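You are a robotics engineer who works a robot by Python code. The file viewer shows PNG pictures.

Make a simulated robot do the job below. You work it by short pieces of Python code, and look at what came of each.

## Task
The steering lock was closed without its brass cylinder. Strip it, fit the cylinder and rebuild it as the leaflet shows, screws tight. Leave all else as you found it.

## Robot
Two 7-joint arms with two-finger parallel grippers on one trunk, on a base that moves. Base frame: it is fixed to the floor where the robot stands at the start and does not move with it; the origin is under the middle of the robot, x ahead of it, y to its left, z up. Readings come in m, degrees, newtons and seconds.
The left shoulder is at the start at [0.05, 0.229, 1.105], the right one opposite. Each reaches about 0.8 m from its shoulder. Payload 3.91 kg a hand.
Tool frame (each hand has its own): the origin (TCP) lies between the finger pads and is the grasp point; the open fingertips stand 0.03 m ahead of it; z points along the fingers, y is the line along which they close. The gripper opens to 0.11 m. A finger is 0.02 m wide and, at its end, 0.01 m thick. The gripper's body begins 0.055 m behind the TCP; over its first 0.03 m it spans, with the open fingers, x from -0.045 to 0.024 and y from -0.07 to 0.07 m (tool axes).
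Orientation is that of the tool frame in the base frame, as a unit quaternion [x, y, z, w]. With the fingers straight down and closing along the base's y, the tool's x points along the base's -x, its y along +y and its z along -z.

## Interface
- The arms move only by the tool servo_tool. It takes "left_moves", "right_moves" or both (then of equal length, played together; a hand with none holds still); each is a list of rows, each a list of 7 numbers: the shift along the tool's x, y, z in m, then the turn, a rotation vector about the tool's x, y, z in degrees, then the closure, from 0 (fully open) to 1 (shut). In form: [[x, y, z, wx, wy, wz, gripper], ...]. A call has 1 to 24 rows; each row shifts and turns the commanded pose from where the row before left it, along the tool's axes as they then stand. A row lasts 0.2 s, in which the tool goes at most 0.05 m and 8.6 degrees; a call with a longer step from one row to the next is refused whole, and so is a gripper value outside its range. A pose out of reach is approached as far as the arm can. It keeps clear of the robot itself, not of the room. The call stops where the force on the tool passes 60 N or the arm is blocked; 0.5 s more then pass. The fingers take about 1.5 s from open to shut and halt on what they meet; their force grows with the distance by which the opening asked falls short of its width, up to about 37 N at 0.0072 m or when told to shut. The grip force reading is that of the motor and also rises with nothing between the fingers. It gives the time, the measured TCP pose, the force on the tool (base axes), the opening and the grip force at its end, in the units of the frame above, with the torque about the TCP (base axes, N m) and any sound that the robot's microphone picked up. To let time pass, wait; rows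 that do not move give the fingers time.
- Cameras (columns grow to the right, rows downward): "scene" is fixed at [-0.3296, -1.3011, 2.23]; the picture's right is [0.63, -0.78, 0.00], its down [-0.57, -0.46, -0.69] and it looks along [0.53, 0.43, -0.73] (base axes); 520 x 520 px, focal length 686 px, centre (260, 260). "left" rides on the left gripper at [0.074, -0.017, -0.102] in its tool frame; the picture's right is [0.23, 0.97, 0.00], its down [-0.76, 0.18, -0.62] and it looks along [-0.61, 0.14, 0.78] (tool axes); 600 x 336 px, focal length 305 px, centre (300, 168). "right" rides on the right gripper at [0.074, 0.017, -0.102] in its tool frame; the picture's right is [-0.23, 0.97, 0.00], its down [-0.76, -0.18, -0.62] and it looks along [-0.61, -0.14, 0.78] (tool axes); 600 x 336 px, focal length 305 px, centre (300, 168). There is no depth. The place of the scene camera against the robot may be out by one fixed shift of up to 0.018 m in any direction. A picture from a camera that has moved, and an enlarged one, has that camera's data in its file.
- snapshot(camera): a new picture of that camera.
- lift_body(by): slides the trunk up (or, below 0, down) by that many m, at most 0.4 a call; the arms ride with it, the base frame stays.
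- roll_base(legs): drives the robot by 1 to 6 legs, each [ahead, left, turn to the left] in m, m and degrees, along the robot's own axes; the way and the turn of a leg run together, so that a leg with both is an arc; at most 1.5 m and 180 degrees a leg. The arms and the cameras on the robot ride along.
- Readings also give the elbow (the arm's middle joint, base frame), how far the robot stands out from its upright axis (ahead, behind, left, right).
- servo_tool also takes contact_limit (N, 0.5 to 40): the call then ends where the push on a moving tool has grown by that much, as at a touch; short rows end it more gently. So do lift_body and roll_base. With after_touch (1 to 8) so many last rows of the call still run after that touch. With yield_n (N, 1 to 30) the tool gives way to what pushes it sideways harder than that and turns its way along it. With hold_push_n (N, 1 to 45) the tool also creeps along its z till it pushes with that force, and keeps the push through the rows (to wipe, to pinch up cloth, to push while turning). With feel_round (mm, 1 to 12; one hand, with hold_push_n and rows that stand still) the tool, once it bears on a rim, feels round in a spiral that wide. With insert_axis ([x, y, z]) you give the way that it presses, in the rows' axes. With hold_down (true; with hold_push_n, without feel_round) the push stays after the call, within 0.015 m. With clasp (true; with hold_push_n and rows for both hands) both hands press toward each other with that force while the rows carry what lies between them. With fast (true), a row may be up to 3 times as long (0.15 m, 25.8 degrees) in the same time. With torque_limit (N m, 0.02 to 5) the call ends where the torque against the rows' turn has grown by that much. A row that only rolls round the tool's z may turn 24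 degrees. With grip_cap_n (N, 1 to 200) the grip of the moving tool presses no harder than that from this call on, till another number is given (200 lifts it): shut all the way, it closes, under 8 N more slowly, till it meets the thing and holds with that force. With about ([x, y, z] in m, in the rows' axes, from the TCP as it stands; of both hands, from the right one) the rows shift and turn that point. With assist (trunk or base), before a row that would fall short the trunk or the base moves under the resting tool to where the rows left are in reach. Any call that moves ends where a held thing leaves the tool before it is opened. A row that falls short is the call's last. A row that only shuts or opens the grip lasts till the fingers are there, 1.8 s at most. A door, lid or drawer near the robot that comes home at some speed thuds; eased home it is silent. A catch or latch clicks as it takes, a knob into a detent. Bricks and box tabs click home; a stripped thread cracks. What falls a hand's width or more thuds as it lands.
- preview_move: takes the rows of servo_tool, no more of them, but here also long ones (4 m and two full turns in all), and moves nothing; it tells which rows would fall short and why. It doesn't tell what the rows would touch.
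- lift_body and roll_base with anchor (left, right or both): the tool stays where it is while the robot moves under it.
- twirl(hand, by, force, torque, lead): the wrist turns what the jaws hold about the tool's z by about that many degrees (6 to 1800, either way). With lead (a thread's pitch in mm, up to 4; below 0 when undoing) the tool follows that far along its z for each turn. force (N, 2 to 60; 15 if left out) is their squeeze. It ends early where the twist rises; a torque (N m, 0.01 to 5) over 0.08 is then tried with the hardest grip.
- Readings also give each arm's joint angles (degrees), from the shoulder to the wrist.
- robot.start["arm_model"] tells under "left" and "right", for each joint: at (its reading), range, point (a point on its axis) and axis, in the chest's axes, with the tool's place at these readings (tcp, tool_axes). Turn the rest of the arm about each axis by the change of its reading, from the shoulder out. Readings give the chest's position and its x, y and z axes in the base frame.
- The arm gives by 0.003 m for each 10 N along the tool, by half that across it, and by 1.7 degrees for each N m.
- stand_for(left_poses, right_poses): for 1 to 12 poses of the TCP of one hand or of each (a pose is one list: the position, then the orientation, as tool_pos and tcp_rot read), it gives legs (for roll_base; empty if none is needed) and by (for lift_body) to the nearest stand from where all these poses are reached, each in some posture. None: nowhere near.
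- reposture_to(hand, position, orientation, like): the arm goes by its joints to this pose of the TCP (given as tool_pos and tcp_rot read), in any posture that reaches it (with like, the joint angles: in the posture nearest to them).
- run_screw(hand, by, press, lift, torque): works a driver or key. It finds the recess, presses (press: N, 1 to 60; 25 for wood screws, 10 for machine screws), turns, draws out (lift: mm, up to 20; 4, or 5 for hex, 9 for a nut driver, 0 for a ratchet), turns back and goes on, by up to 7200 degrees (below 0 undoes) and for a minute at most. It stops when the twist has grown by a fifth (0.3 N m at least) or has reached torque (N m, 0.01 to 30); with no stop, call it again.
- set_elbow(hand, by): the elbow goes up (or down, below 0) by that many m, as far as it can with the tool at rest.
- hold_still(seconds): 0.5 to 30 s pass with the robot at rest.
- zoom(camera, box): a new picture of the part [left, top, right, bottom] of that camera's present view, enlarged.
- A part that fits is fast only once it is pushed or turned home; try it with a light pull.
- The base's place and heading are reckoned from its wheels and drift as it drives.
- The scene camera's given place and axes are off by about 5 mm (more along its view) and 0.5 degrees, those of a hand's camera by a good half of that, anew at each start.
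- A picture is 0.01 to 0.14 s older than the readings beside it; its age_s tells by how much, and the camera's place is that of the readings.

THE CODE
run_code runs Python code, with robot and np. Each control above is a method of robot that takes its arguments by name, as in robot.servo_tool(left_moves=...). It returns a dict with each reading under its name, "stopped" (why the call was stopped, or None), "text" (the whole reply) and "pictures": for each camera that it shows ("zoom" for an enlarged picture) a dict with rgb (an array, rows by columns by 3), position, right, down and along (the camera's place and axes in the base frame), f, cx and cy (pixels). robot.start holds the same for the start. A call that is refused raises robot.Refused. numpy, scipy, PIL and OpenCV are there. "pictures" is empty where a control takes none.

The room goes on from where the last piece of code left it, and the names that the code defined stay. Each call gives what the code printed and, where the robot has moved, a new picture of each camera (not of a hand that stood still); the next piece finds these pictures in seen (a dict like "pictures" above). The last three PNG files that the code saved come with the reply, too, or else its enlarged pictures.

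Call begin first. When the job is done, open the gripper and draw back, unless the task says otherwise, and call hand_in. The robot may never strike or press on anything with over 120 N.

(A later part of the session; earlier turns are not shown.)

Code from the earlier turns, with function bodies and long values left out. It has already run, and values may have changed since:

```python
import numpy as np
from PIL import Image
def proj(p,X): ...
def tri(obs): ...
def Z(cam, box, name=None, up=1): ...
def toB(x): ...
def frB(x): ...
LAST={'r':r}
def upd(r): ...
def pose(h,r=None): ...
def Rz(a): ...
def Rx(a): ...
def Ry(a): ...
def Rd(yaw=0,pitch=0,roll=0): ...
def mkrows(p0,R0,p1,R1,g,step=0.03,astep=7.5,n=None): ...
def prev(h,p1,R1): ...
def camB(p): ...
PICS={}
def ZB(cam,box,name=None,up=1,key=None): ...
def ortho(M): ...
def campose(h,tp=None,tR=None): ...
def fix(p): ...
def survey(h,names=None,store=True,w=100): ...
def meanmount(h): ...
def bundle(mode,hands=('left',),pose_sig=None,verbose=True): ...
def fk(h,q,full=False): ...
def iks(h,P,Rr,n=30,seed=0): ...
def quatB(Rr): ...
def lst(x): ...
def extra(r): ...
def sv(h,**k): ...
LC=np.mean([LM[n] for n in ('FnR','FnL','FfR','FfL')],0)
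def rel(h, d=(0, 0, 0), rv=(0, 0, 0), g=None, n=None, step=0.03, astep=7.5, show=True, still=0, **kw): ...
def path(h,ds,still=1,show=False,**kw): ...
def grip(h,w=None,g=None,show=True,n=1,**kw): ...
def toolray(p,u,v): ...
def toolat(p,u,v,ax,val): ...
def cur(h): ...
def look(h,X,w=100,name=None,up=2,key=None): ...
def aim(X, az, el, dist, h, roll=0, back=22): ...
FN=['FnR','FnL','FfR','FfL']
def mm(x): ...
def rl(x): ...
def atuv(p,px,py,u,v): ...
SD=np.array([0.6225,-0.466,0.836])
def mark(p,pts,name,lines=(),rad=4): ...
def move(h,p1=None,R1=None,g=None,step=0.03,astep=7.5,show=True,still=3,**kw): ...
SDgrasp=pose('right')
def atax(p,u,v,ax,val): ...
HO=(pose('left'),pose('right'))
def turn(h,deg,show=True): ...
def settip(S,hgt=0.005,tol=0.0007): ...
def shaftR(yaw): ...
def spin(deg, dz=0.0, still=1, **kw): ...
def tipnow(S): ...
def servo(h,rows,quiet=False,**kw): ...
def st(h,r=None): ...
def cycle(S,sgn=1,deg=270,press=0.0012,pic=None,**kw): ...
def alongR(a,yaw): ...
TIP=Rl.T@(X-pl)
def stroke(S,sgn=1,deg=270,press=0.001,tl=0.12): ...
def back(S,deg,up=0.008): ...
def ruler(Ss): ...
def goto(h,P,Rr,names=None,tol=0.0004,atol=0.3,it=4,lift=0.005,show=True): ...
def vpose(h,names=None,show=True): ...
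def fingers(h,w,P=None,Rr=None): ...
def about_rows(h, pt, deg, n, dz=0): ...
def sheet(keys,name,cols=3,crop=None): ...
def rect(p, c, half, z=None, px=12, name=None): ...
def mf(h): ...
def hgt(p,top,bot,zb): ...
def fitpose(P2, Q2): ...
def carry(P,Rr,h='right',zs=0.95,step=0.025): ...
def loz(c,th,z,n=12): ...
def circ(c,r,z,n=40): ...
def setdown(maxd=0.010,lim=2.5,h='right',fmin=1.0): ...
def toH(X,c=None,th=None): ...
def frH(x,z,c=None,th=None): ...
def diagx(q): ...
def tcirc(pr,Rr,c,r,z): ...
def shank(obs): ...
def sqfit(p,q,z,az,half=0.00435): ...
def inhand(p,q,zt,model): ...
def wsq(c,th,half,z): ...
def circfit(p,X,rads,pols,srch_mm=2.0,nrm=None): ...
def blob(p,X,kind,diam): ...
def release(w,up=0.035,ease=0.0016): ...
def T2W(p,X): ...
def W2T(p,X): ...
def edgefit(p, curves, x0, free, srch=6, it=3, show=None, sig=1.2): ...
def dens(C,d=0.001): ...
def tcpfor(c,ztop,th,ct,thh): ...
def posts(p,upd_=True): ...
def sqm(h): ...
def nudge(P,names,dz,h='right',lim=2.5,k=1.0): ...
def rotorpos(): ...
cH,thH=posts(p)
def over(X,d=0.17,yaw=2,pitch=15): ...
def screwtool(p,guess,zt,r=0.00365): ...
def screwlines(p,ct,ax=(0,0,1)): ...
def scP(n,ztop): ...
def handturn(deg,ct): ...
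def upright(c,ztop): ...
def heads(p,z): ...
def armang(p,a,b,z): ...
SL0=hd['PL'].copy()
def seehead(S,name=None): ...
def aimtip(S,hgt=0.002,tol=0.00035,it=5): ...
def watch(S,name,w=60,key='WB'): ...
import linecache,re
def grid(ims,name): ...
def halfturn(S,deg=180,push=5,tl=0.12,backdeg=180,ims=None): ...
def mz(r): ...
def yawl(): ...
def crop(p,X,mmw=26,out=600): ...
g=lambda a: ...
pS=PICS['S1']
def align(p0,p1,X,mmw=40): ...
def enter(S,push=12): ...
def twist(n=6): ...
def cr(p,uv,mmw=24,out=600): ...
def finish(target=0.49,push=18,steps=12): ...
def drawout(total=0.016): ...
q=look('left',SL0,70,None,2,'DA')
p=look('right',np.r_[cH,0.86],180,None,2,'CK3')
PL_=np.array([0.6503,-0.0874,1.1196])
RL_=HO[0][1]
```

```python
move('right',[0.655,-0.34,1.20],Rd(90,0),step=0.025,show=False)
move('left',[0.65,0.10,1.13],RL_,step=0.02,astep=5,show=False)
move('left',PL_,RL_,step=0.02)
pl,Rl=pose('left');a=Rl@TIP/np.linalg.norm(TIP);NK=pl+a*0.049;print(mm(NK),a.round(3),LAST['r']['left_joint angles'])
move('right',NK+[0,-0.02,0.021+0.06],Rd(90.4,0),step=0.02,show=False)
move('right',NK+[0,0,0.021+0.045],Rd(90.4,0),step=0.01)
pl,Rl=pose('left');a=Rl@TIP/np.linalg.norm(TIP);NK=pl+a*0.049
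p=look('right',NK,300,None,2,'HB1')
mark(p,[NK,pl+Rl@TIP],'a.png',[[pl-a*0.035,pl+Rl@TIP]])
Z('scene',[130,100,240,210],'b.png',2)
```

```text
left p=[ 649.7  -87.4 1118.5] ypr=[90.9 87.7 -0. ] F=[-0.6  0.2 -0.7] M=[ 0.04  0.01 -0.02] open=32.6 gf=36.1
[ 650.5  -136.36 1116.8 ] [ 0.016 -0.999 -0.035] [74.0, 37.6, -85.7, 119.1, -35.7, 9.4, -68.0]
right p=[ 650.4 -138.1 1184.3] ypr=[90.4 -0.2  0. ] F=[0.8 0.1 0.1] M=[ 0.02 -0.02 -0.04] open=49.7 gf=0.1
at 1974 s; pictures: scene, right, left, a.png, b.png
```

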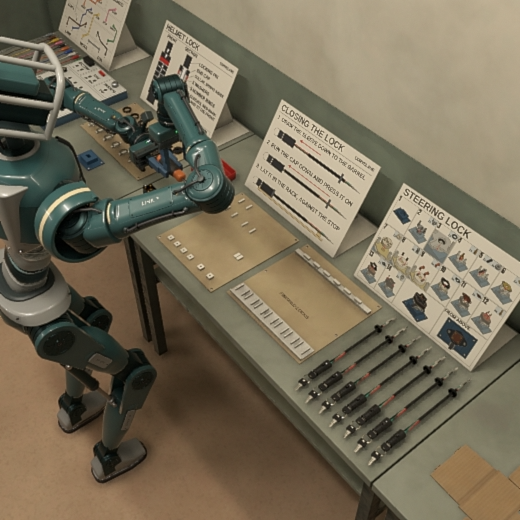

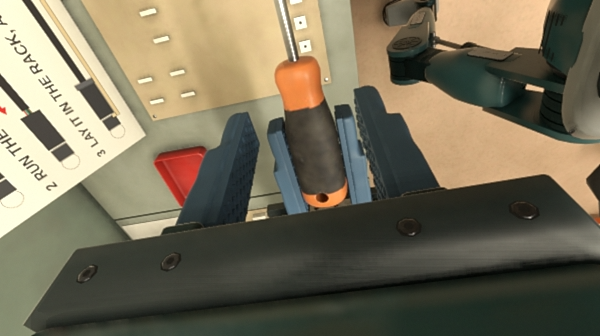

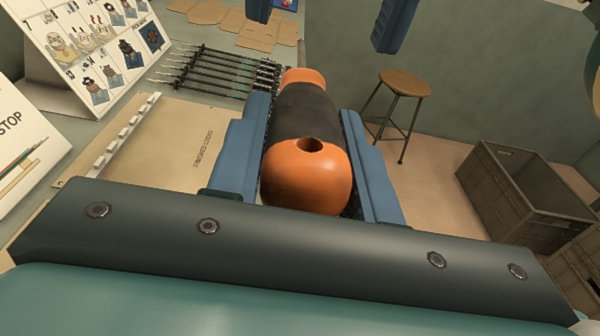

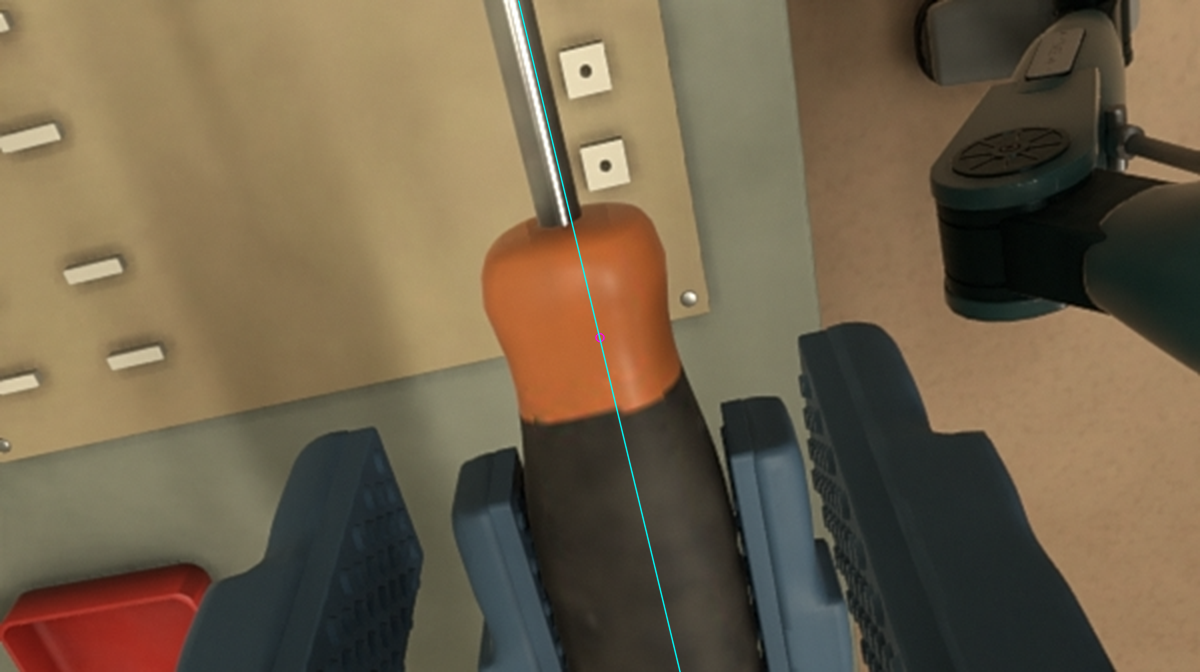

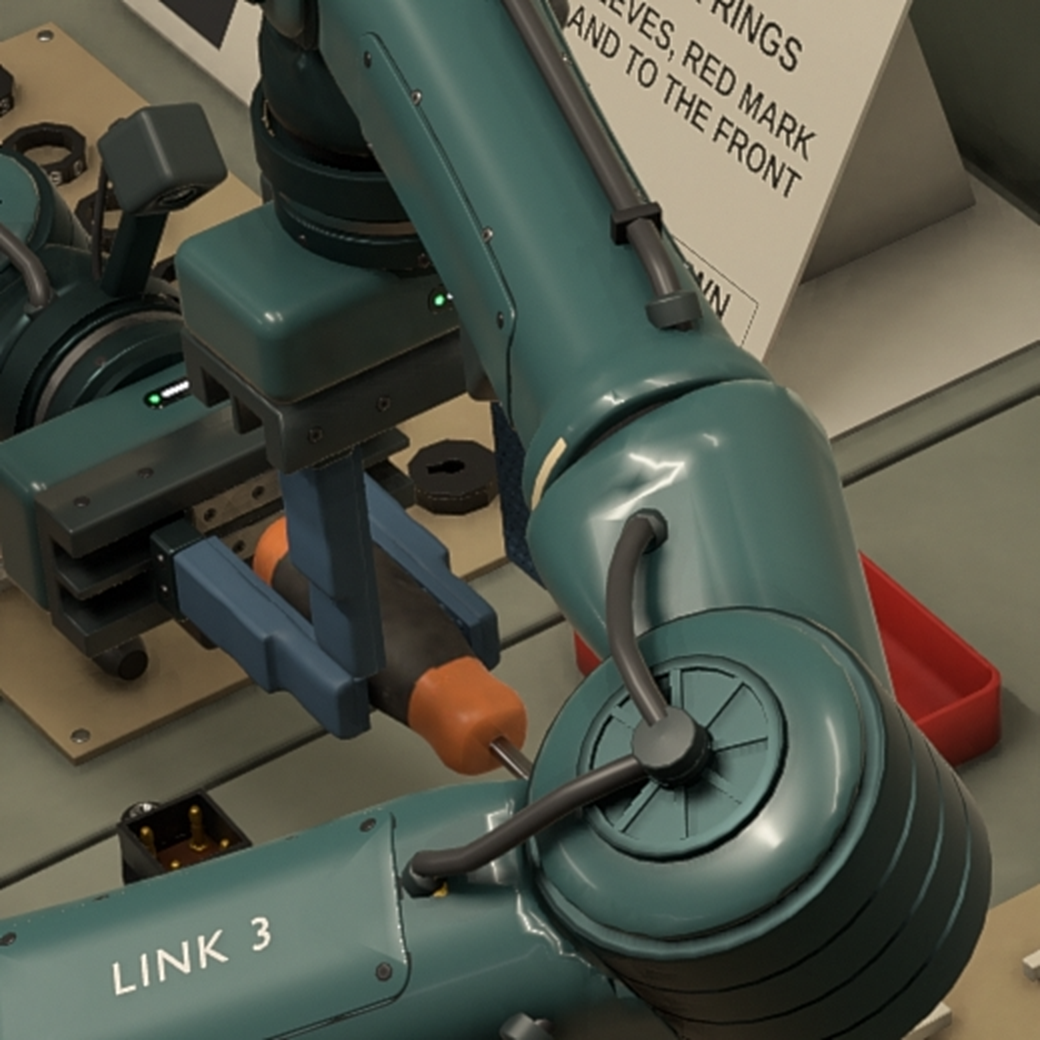

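```python
pr,Rr=pose('right')
rel('right',NK+[0.0015,-0.0005,0.021]-pr,step=0.006,contact_limit=4,still=2)
grip('right',g=1,n=3,grip_cap_n=200);print(st('left'))
p=look('right',NK,300,None,2,'HB2');Image.fromarray(p['rgb']).save('a.png')
```

```text
right p=[ 651.1 -135.  1137.5] ypr=[90.4 -0.2  0. ] F=[-0.3  0.1  0.1] M=[-0.02  0.05 -0.01] open=49.7 gf=0.0
right p=[ 651.3 -135.  1137.9] ypr=[90.1 -0.3 -0.1] F=[ 0.6 -0.2  1. ] M=[ 0.04  0.01 -0.12] open=25.8 gf=37.0
left p=[ 651.8  -87.6 1119.8] ypr=[91.  87.6  0.4] F=[-0.7 -0.2 -2.1] M=[ 0.06 -0.02  0.14] open=32.6 gf=36.3
at 1978 s; pictures: scene, right, a.png
```

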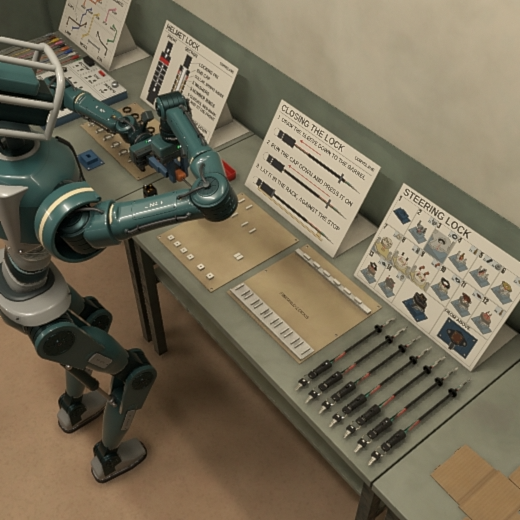

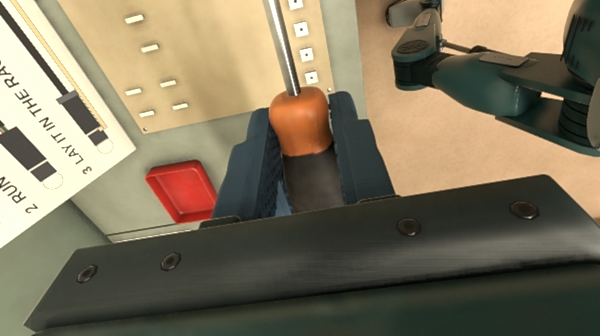

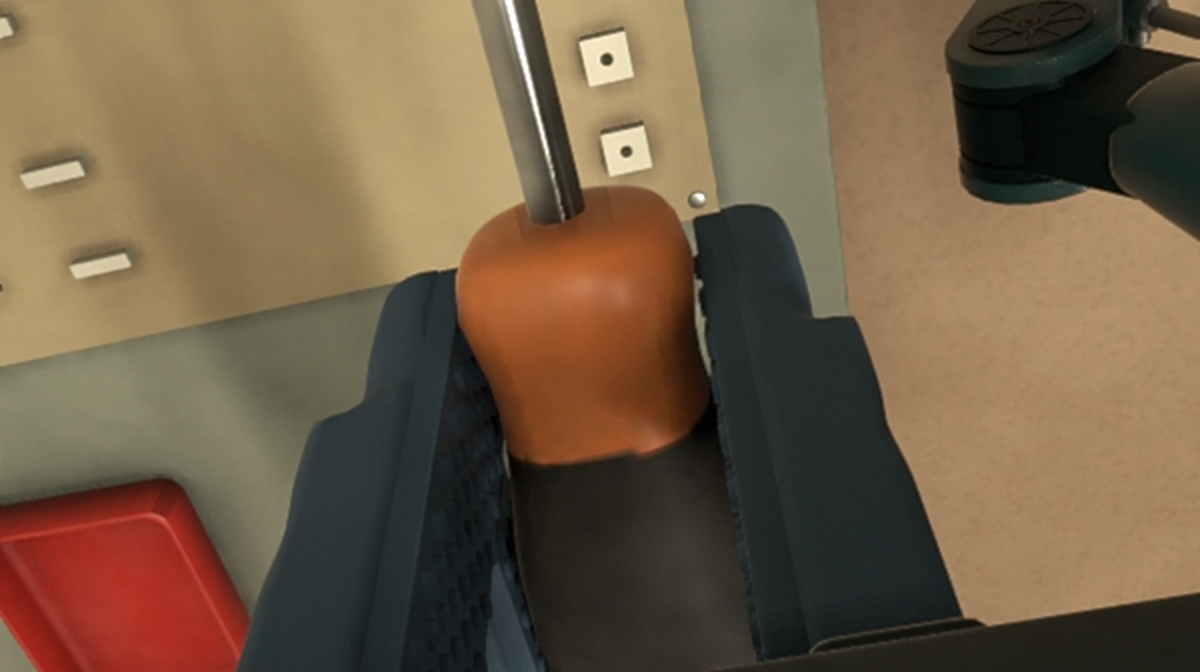

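```python
grip('left',0.06,n=3);print(st('right'))
pl,Rl=pose('left');rel('left',-Rl[:,2]*0.09,step=0.012,still=2,contact_limit=5)
pr,Rr=pose('right')
p=look('left',pr+[0,0.03,-0.02],300,None,2,'HB3');mark(p,[],'a.png',[[pr+[0,0.084,-0.021],pr+[0,-0.119,-0.025]]])
print(st('right'))
```

```text
left p=[ 651.9  -87.5 1119.7] ypr=[89.6 87.6 -1.2] F=[ 0.7 -1.1 -0.5] M=[-0.02  0.03  0.01] open=60.5 gf=0.1
right p=[ 651.2 -135.  1137.2] ypr=[90.5 -0.2  0.1] F=[0.4 0.1 0.1] M=[ 0.01 -0.01  0.01] open=25.8 gf=36.6
left p=[ 648.1    2.  1123.8] ypr=[89.5 87.6 -1.1] F=[ 0.6  0.2 -1.1] M=[ 0.   -0.02  0.  ] open=60.5 gf=0.0
right p=[ 651.3 -135.  1137.3] ypr=[90.5 -0.2  0.1] F=[-0.3  0.4  0. ] M=[-0.01  0.02 -0.01] open=25.8 gf=36.9
at 1983 s; pictures: scene, left, a.png
```

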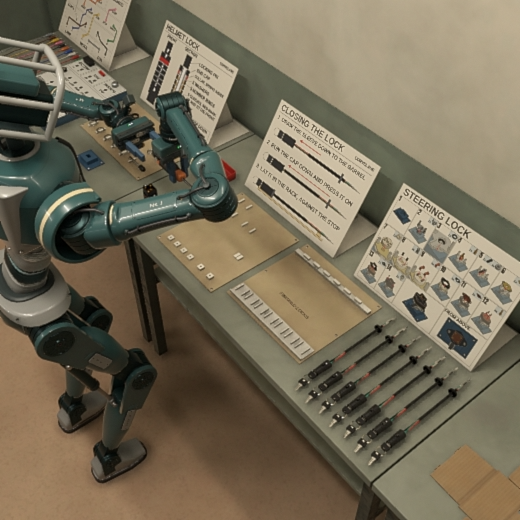

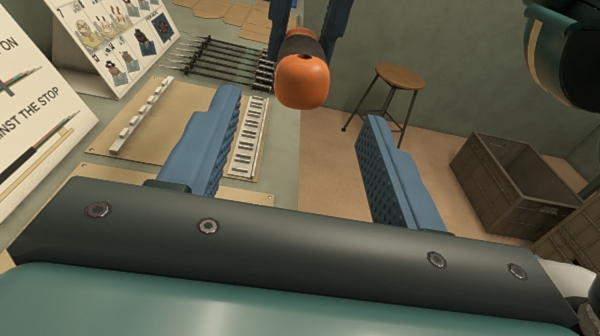

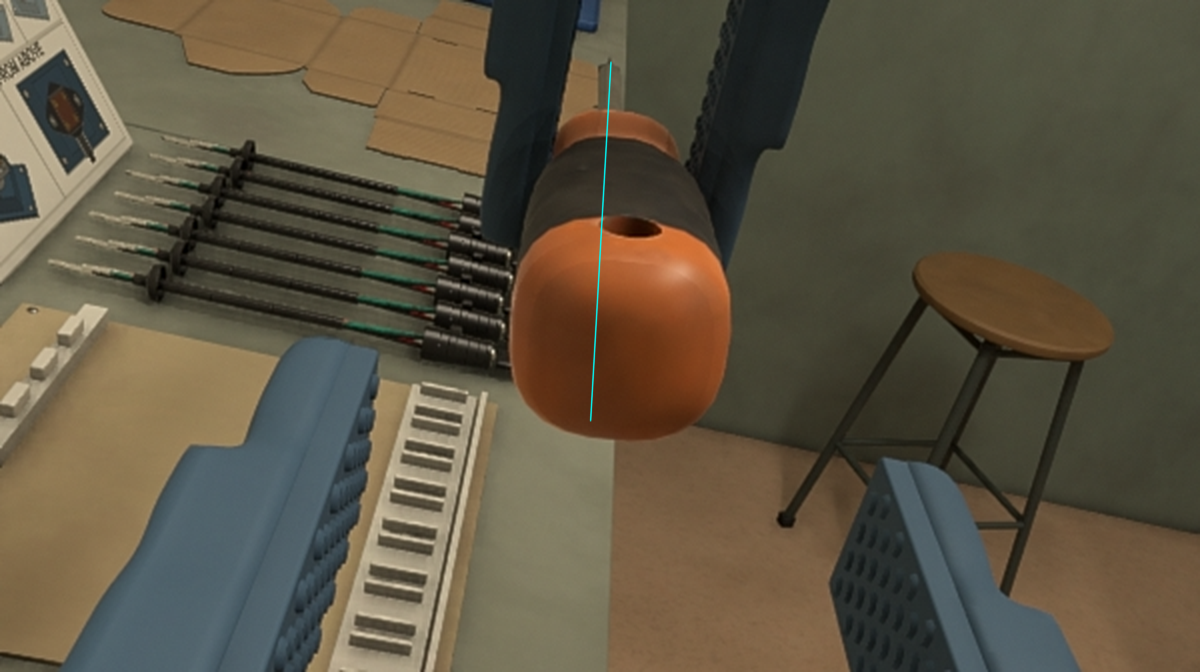

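```python
move('left',[0.62,0.28,1.14],Rd(70,30),step=0.025,astep=6)
move('right',[0.63,-0.42,1.05],Rd(89.5,0),step=0.02,show=False)
move('right',SD+[0,0,0.06],Rd(89,0),step=0.02,show=False)
move('right',SD+[0,0,0.012],Rd(89,0),step=0.01,contact_limit=4)
print(mf('right'))
p=look('right',SD+[0,-0.02,-0.02],500,None,2,'HB4');Image.fromarray(p['rgb']).save('a.png')
Z('scene',[230,270,340,380],'b.png',2)
```

```text
left p=[ 620.6  282.3 1138.4] ypr=[70.1 30.4  0.1] F=[-0.4  0.1  0.1] M=[-0.02 -0.04  0.  ] open=60.5 gf=0.0
right p=[ 622.6 -464.5  847.6] ypr=[89.1  0.1  0.1] F=[ 0.6  0.  -0.2] M=[0.01 0.03 0.02] open=25.8 gf=36.3
[-0.2  0.1  0.2]
at 1997 s; pictures: scene, right, left, a.png, b.png
```

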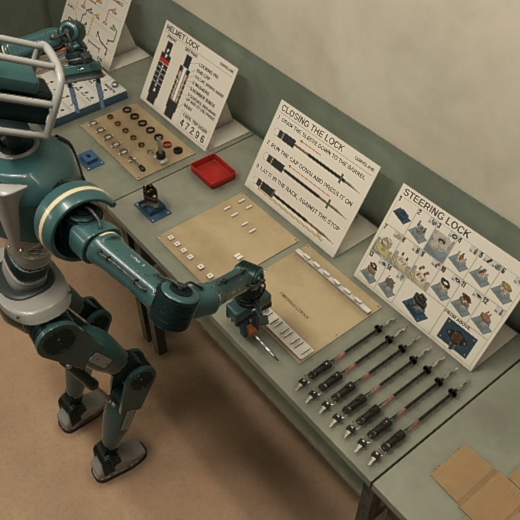

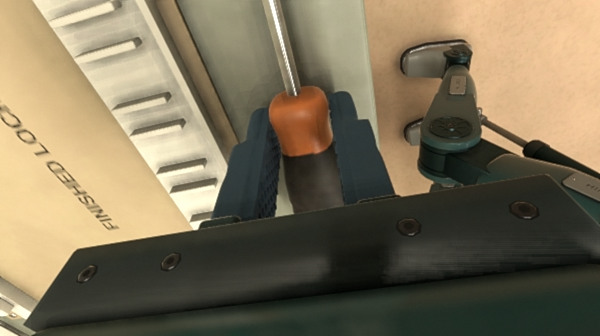

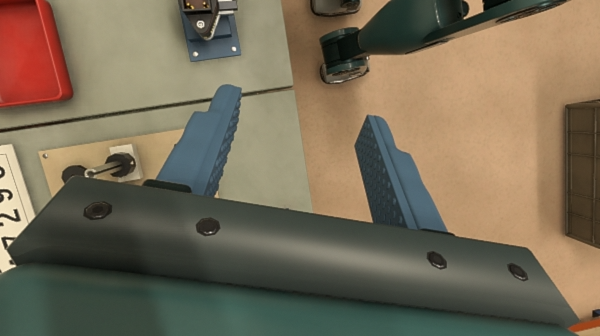

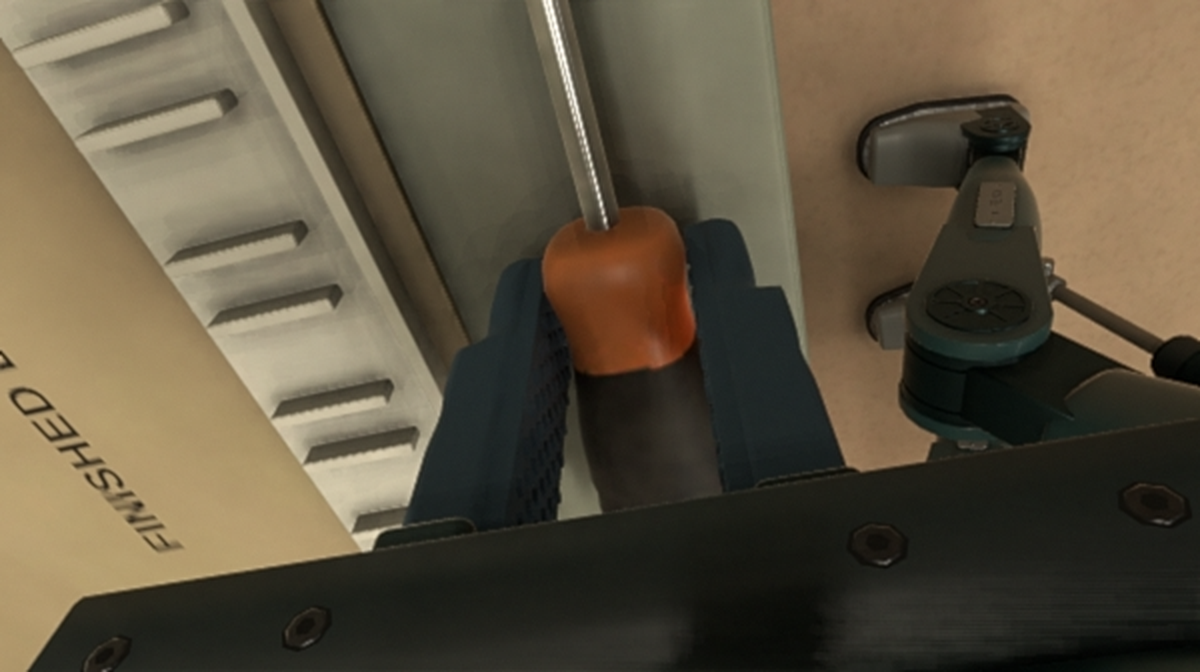

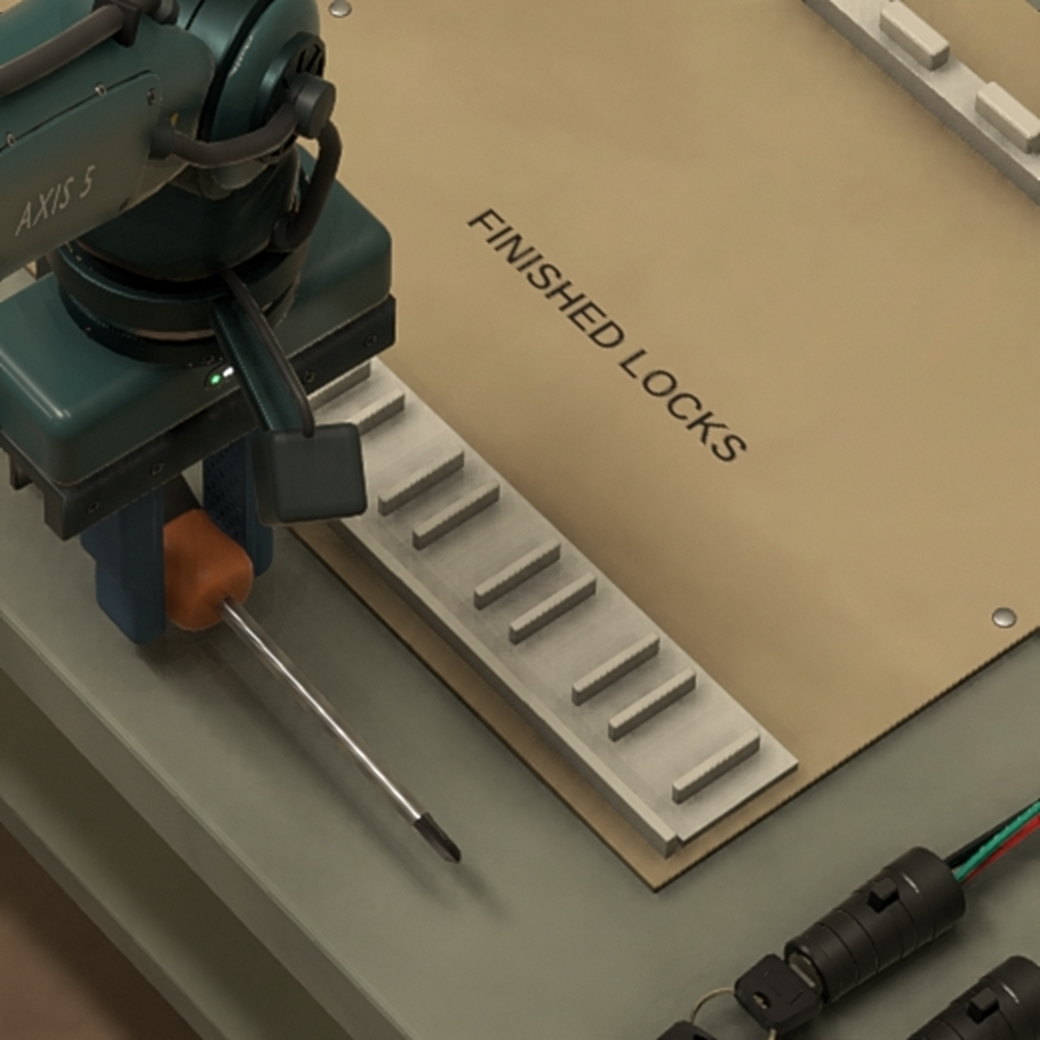

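```python
setdown(0.016,lim=2)
rel('right',(0,0,0.0003),still=2,show=False)
grip('right',0.032,n=3)
robot.hold_still(seconds=1.0)
grip('right',0.05,n=3)
rel('right',(0,0,0.07),step=0.008,still=2)
move('right',PICS['D2']['tp'],PICS['D2']['tR'],step=0.02)
p=look('right',[0.62,-0.48,0.81],400,None,2,'D2new')
Image.fromarray(np.vstack([PICS['D2']['rgb'],p['rgb']])).save('a.png')
```

```text
no touch right p=[ 622.3 -465.   831.5] ypr=[89.1  0.1  0.1] F=[-0.2 -0.2  0.4] M=[-0.    0.01  0.  ] open=25.8 gf=36.5 [0.  0.2 0.2]
right p=[ 622.4 -465.1  831.5] ypr=[89.1  0.2  0.1] F=[ 0.3  0.7 -0.5] M=[0.01 0.04 0.02] open=31.9 gf=0.1
right p=[ 622.3 -465.   831.5] ypr=[89.1  0.1  0.1] F=[-0.2  0.8  0.1] M=[0.06 0.02 0.01] open=50.1 gf=0.1
right p=[ 623.2 -465.4  902.8] ypr=[89.1  0.2  0.1] F=[-0.5 -0.5  0.1] M=[-0.01 -0.02  0.01] open=50.1 gf=0.0
right p=[ 649.6 -402.6  952. ] ypr=[20.2 20.   0.5] F=[-1.1 -0.5  0.2] M=[-0.    0.02  0.01] open=50.1 gf=0.0
at 2010 s; pictures: scene, right, a.png
```

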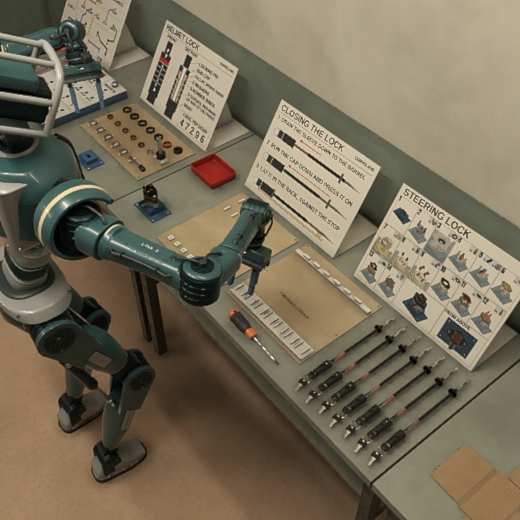

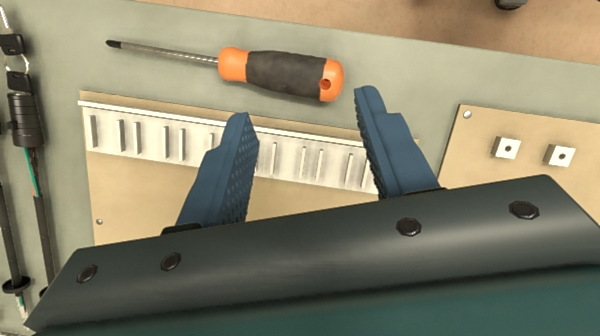

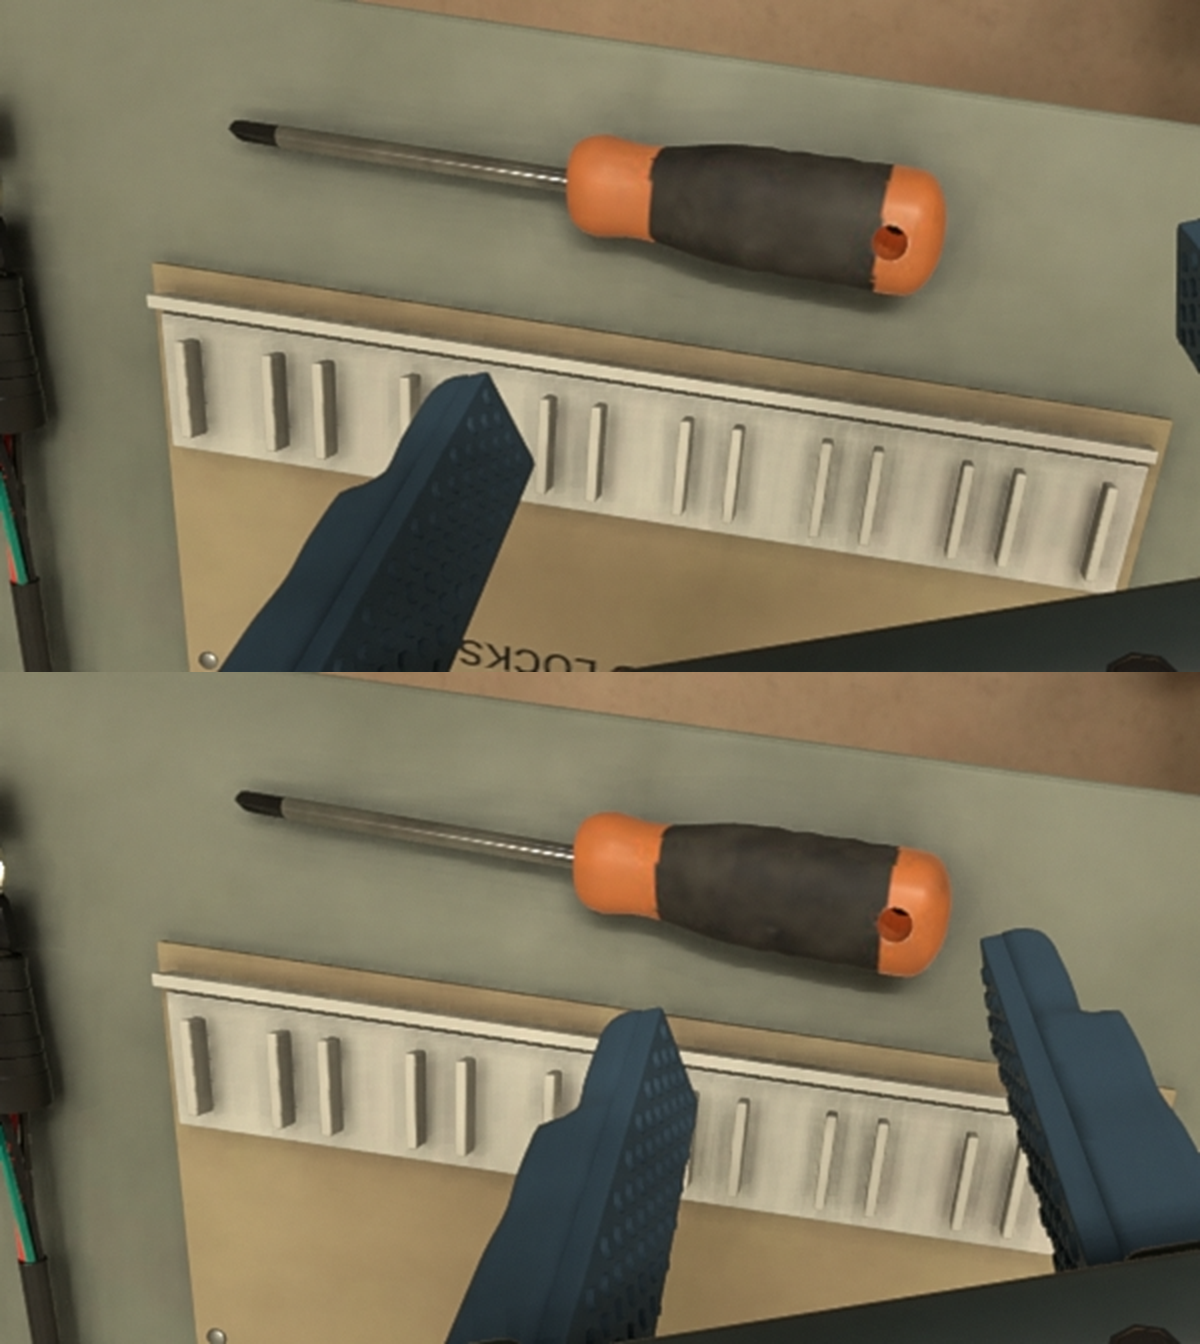

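```python
grip('right',0.11,n=2,show=False)
move('right',[0.66,-0.15,1.02],Rd(45,0),step=0.025,show=False)
move('right',PICS['T1']['tp'],PICS['T1']['tR'],step=0.02)
vpose('right',FN)
p=look('right',np.r_[LC[:2],0.87],600*305/PICS['T1']['f']*2,None,2,'T1new')
Image.fromarray(np.vstack([PICS['T1']['rgb'],p['rgb']])).save('a.png')
move('right',[0.64,0.03,0.99],Rd(50,-20),step=0.02,show=False)
move('right',pS['tp'],pS['tR'],step=0.012,astep=4)
vpose('right',FN)
p=look('right',np.r_[LC[:2],0.85],200,None,2,'S1fin')
Image.fromarray(np.vstack([pS['rgb'],p['rgb']])).save('b.png')
```

```text
right p=[694.9 131.5 951.7] ypr=[85.4 16.5 -1.2] F=[-0.7  0.1  0.1] M=[ 0.03 -0.01  0.01] open=109.5 gf=0.0
  vis right p=[695.61 131.93 951.63] ypr=[85.36 16.5  -1.2 ] n=['FnL', 'FfR', 'FfL'] res=0.04 corr=[0.  0.8 0.1]
right p=[646.2  53.9 919.6] ypr=[ 44.8 -45.3   0.3] F=[-0.2 -0.1 -0.3] M=[ 0.03 -0.01 -0.03] open=109.5 gf=0.1
  vis right p=[645.42  54.91 919.87] ypr=[ 44.75 -45.21   0.38] n=['FfR'] res=0.00 corr=[-0.2  0.9  0.2]
at 2022 s; pictures: scene, right, a.png, b.png
```

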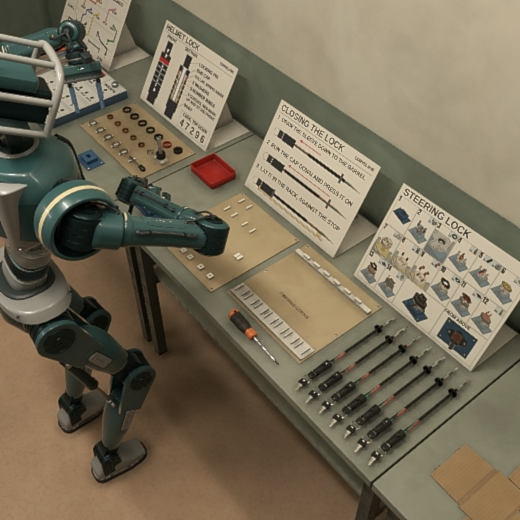

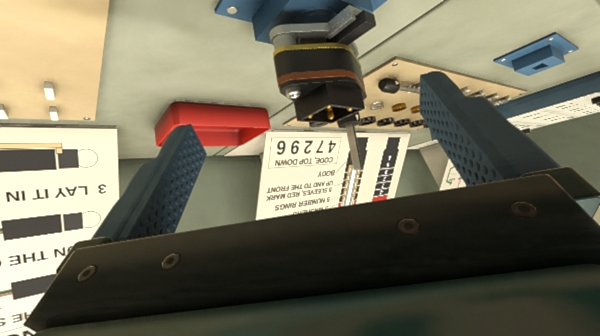

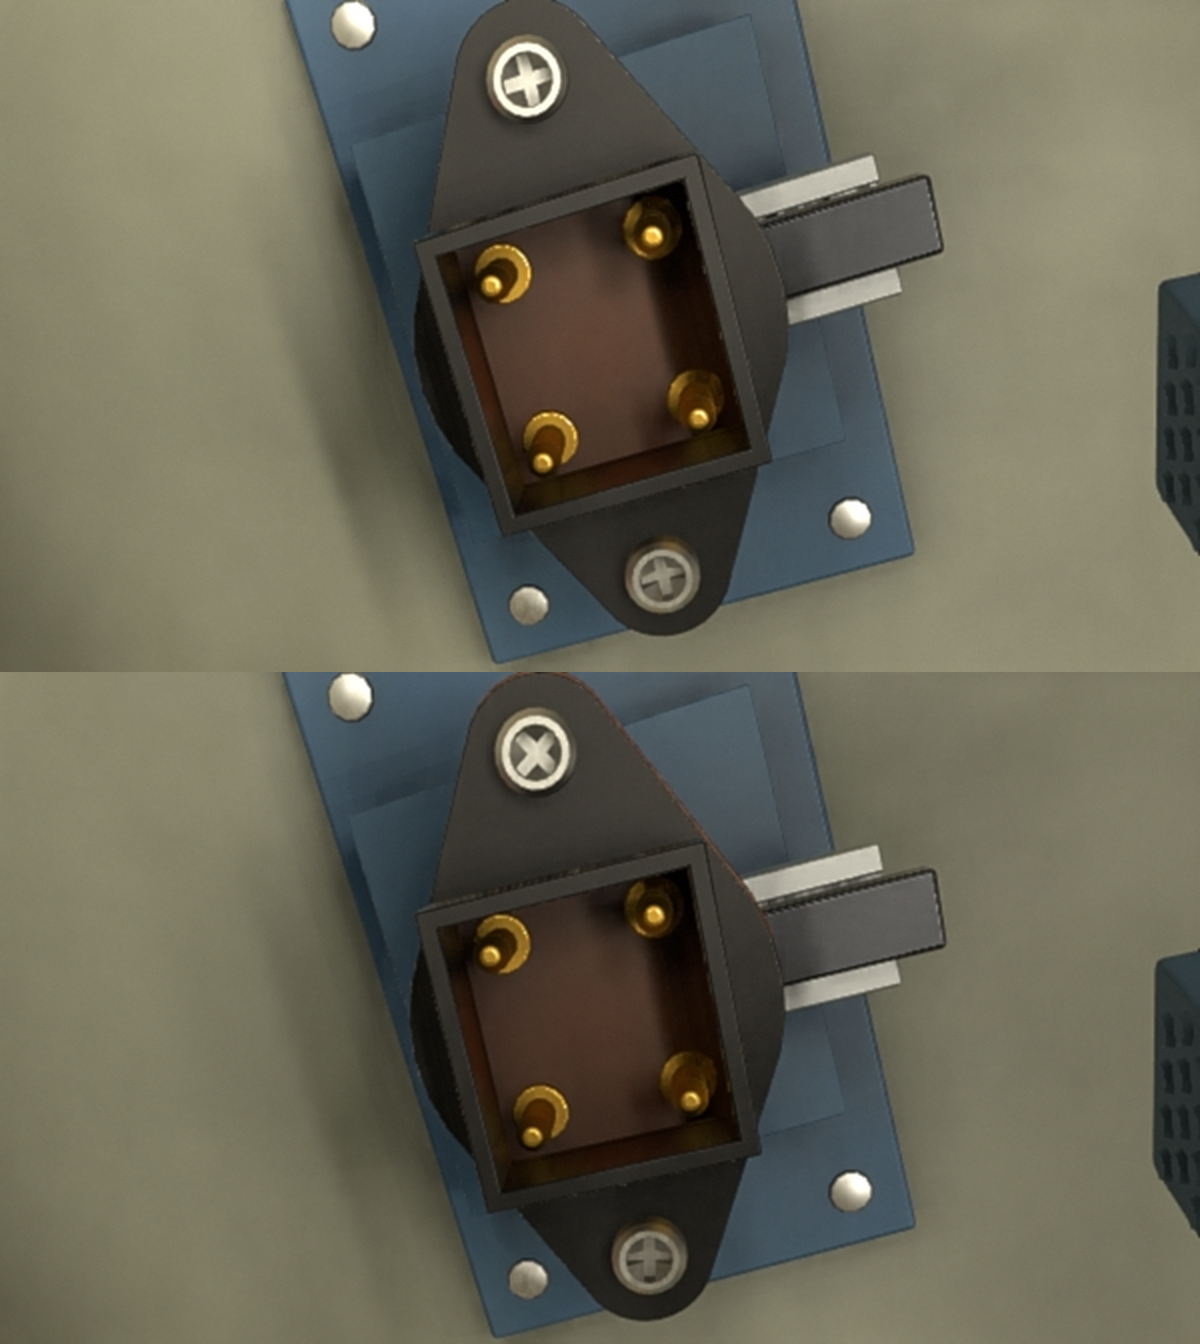

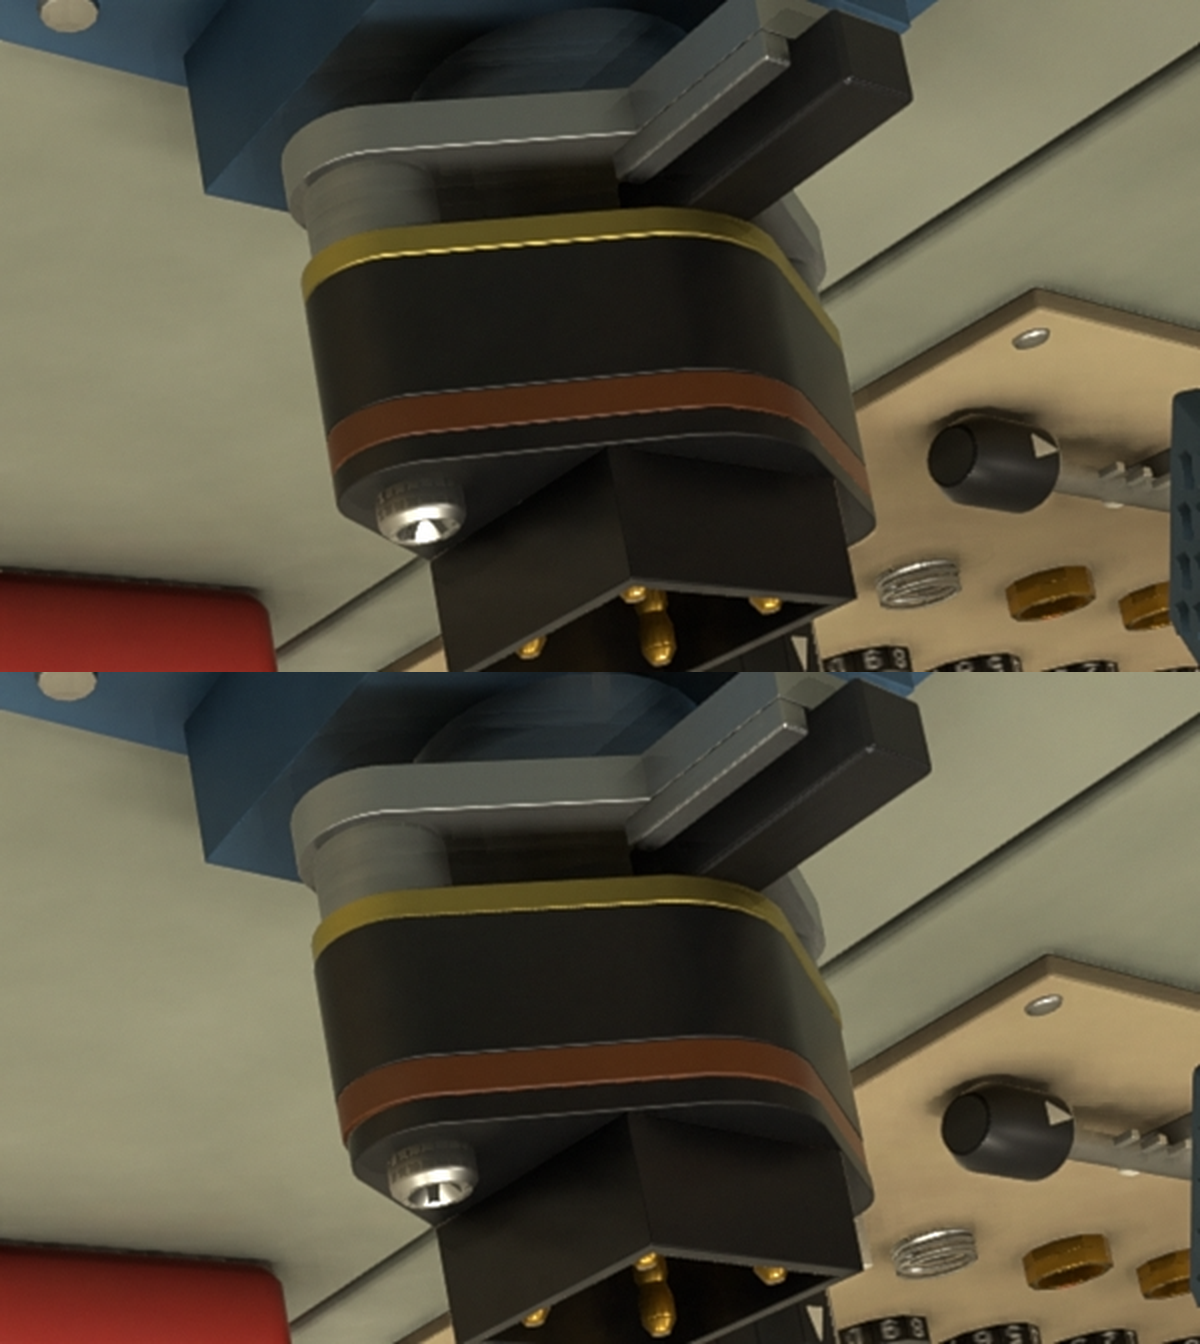

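```python
move('right',[0.60,-0.02,1.0],Rd(45,-25),step=0.015,show=False)
grip('left',0.11,n=2,show=False)
prev('right',[0.55,-0.25,1.10],Rd(20,0));prev('left',[0.55,0.30,1.12],Rd(20,0))
move('right',[0.55,-0.25,1.10],Rd(20,0),step=0.025)
move('left',[0.55,0.30,1.12],Rd(20,0),step=0.025)
r=robot.hold_still(seconds=1.0)
s=robot.snapshot(camera='scene')['pictures']['scene']['rgb'];s0=robot.start['pictures']['scene']['rgb']
Image.fromarray(np.hstack([s0,s])).resize((2080,1040),Image.LANCZOS).save('a.png')
```

```text
right hand would fall short: row 2, 3 (row 2: joint 4 at its end (1 is at the shoulder); short by 0.044 m and 6.0 degrees; another posture of the arm reaches the last pose; with assist the robot looks for a place from which the rows are in reach)
every row is in reach
  > right hand out of reach, approached as far as the arm can: row 6 (row 6: joint 4 at its end (1 is at the shoulder); short by 0.013 m and 1.0 degrees)
right p=[ 577.7 -133.9 1051.9] ypr=[ 32.2 -12.3   1.1] F=[-0.1  0.1  0.6] M=[ 0.   -0.02  0.04] open=109.5 gf=0.1
left p=[ 550.3  299.7 1120.8] ypr=[19.8  0.2  0.2] F=[ 0.3 -0.   0.6] M=[ 0.02 -0.02 -0.01] open=109.8 gf=0.0
at 2030 s; pictures: scene, right, left
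```

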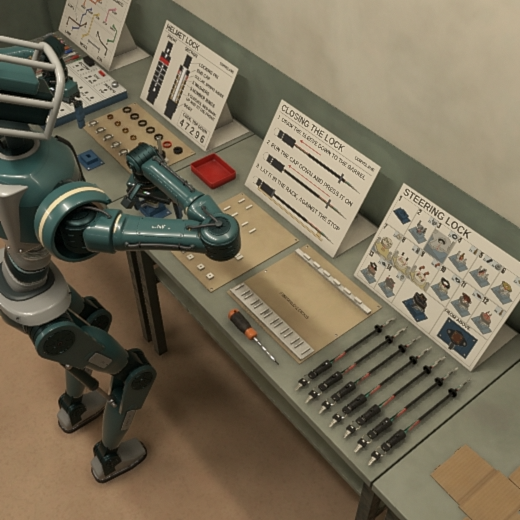

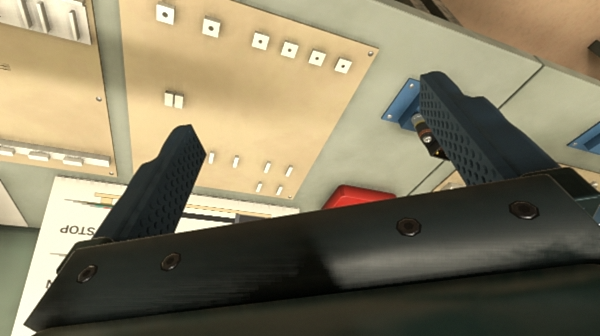

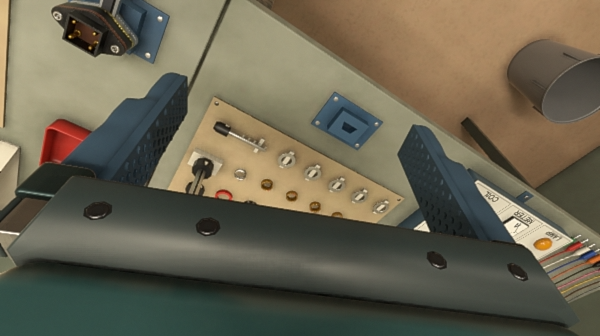

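```python
prev('right',[0.64,-0.33,1.10],Rd(30,0))
move('right',[0.64,-0.33,1.10],Rd(30,0),step=0.025)
s=robot.snapshot(camera='scene')['pictures']['scene']['rgb'];s0=robot.start['pictures']['scene']['rgb']
Image.fromarray(np.hstack([s0,s])).resize((1560,780),Image.LANCZOS).save('a.png')
Z('scene',[100,130,260,290],'b.png',2)
```

```text
every row is in reach
right p=[ 639.2 -329.9 1100.4] ypr=[30.   0.3  0.1] F=[ 0.  -0.5 -0.8] M=[-0.03 -0.02  0.  ] open=109.5 gf=0.1
at 2033 s; pictures: scene, right, a.png, b.png
```

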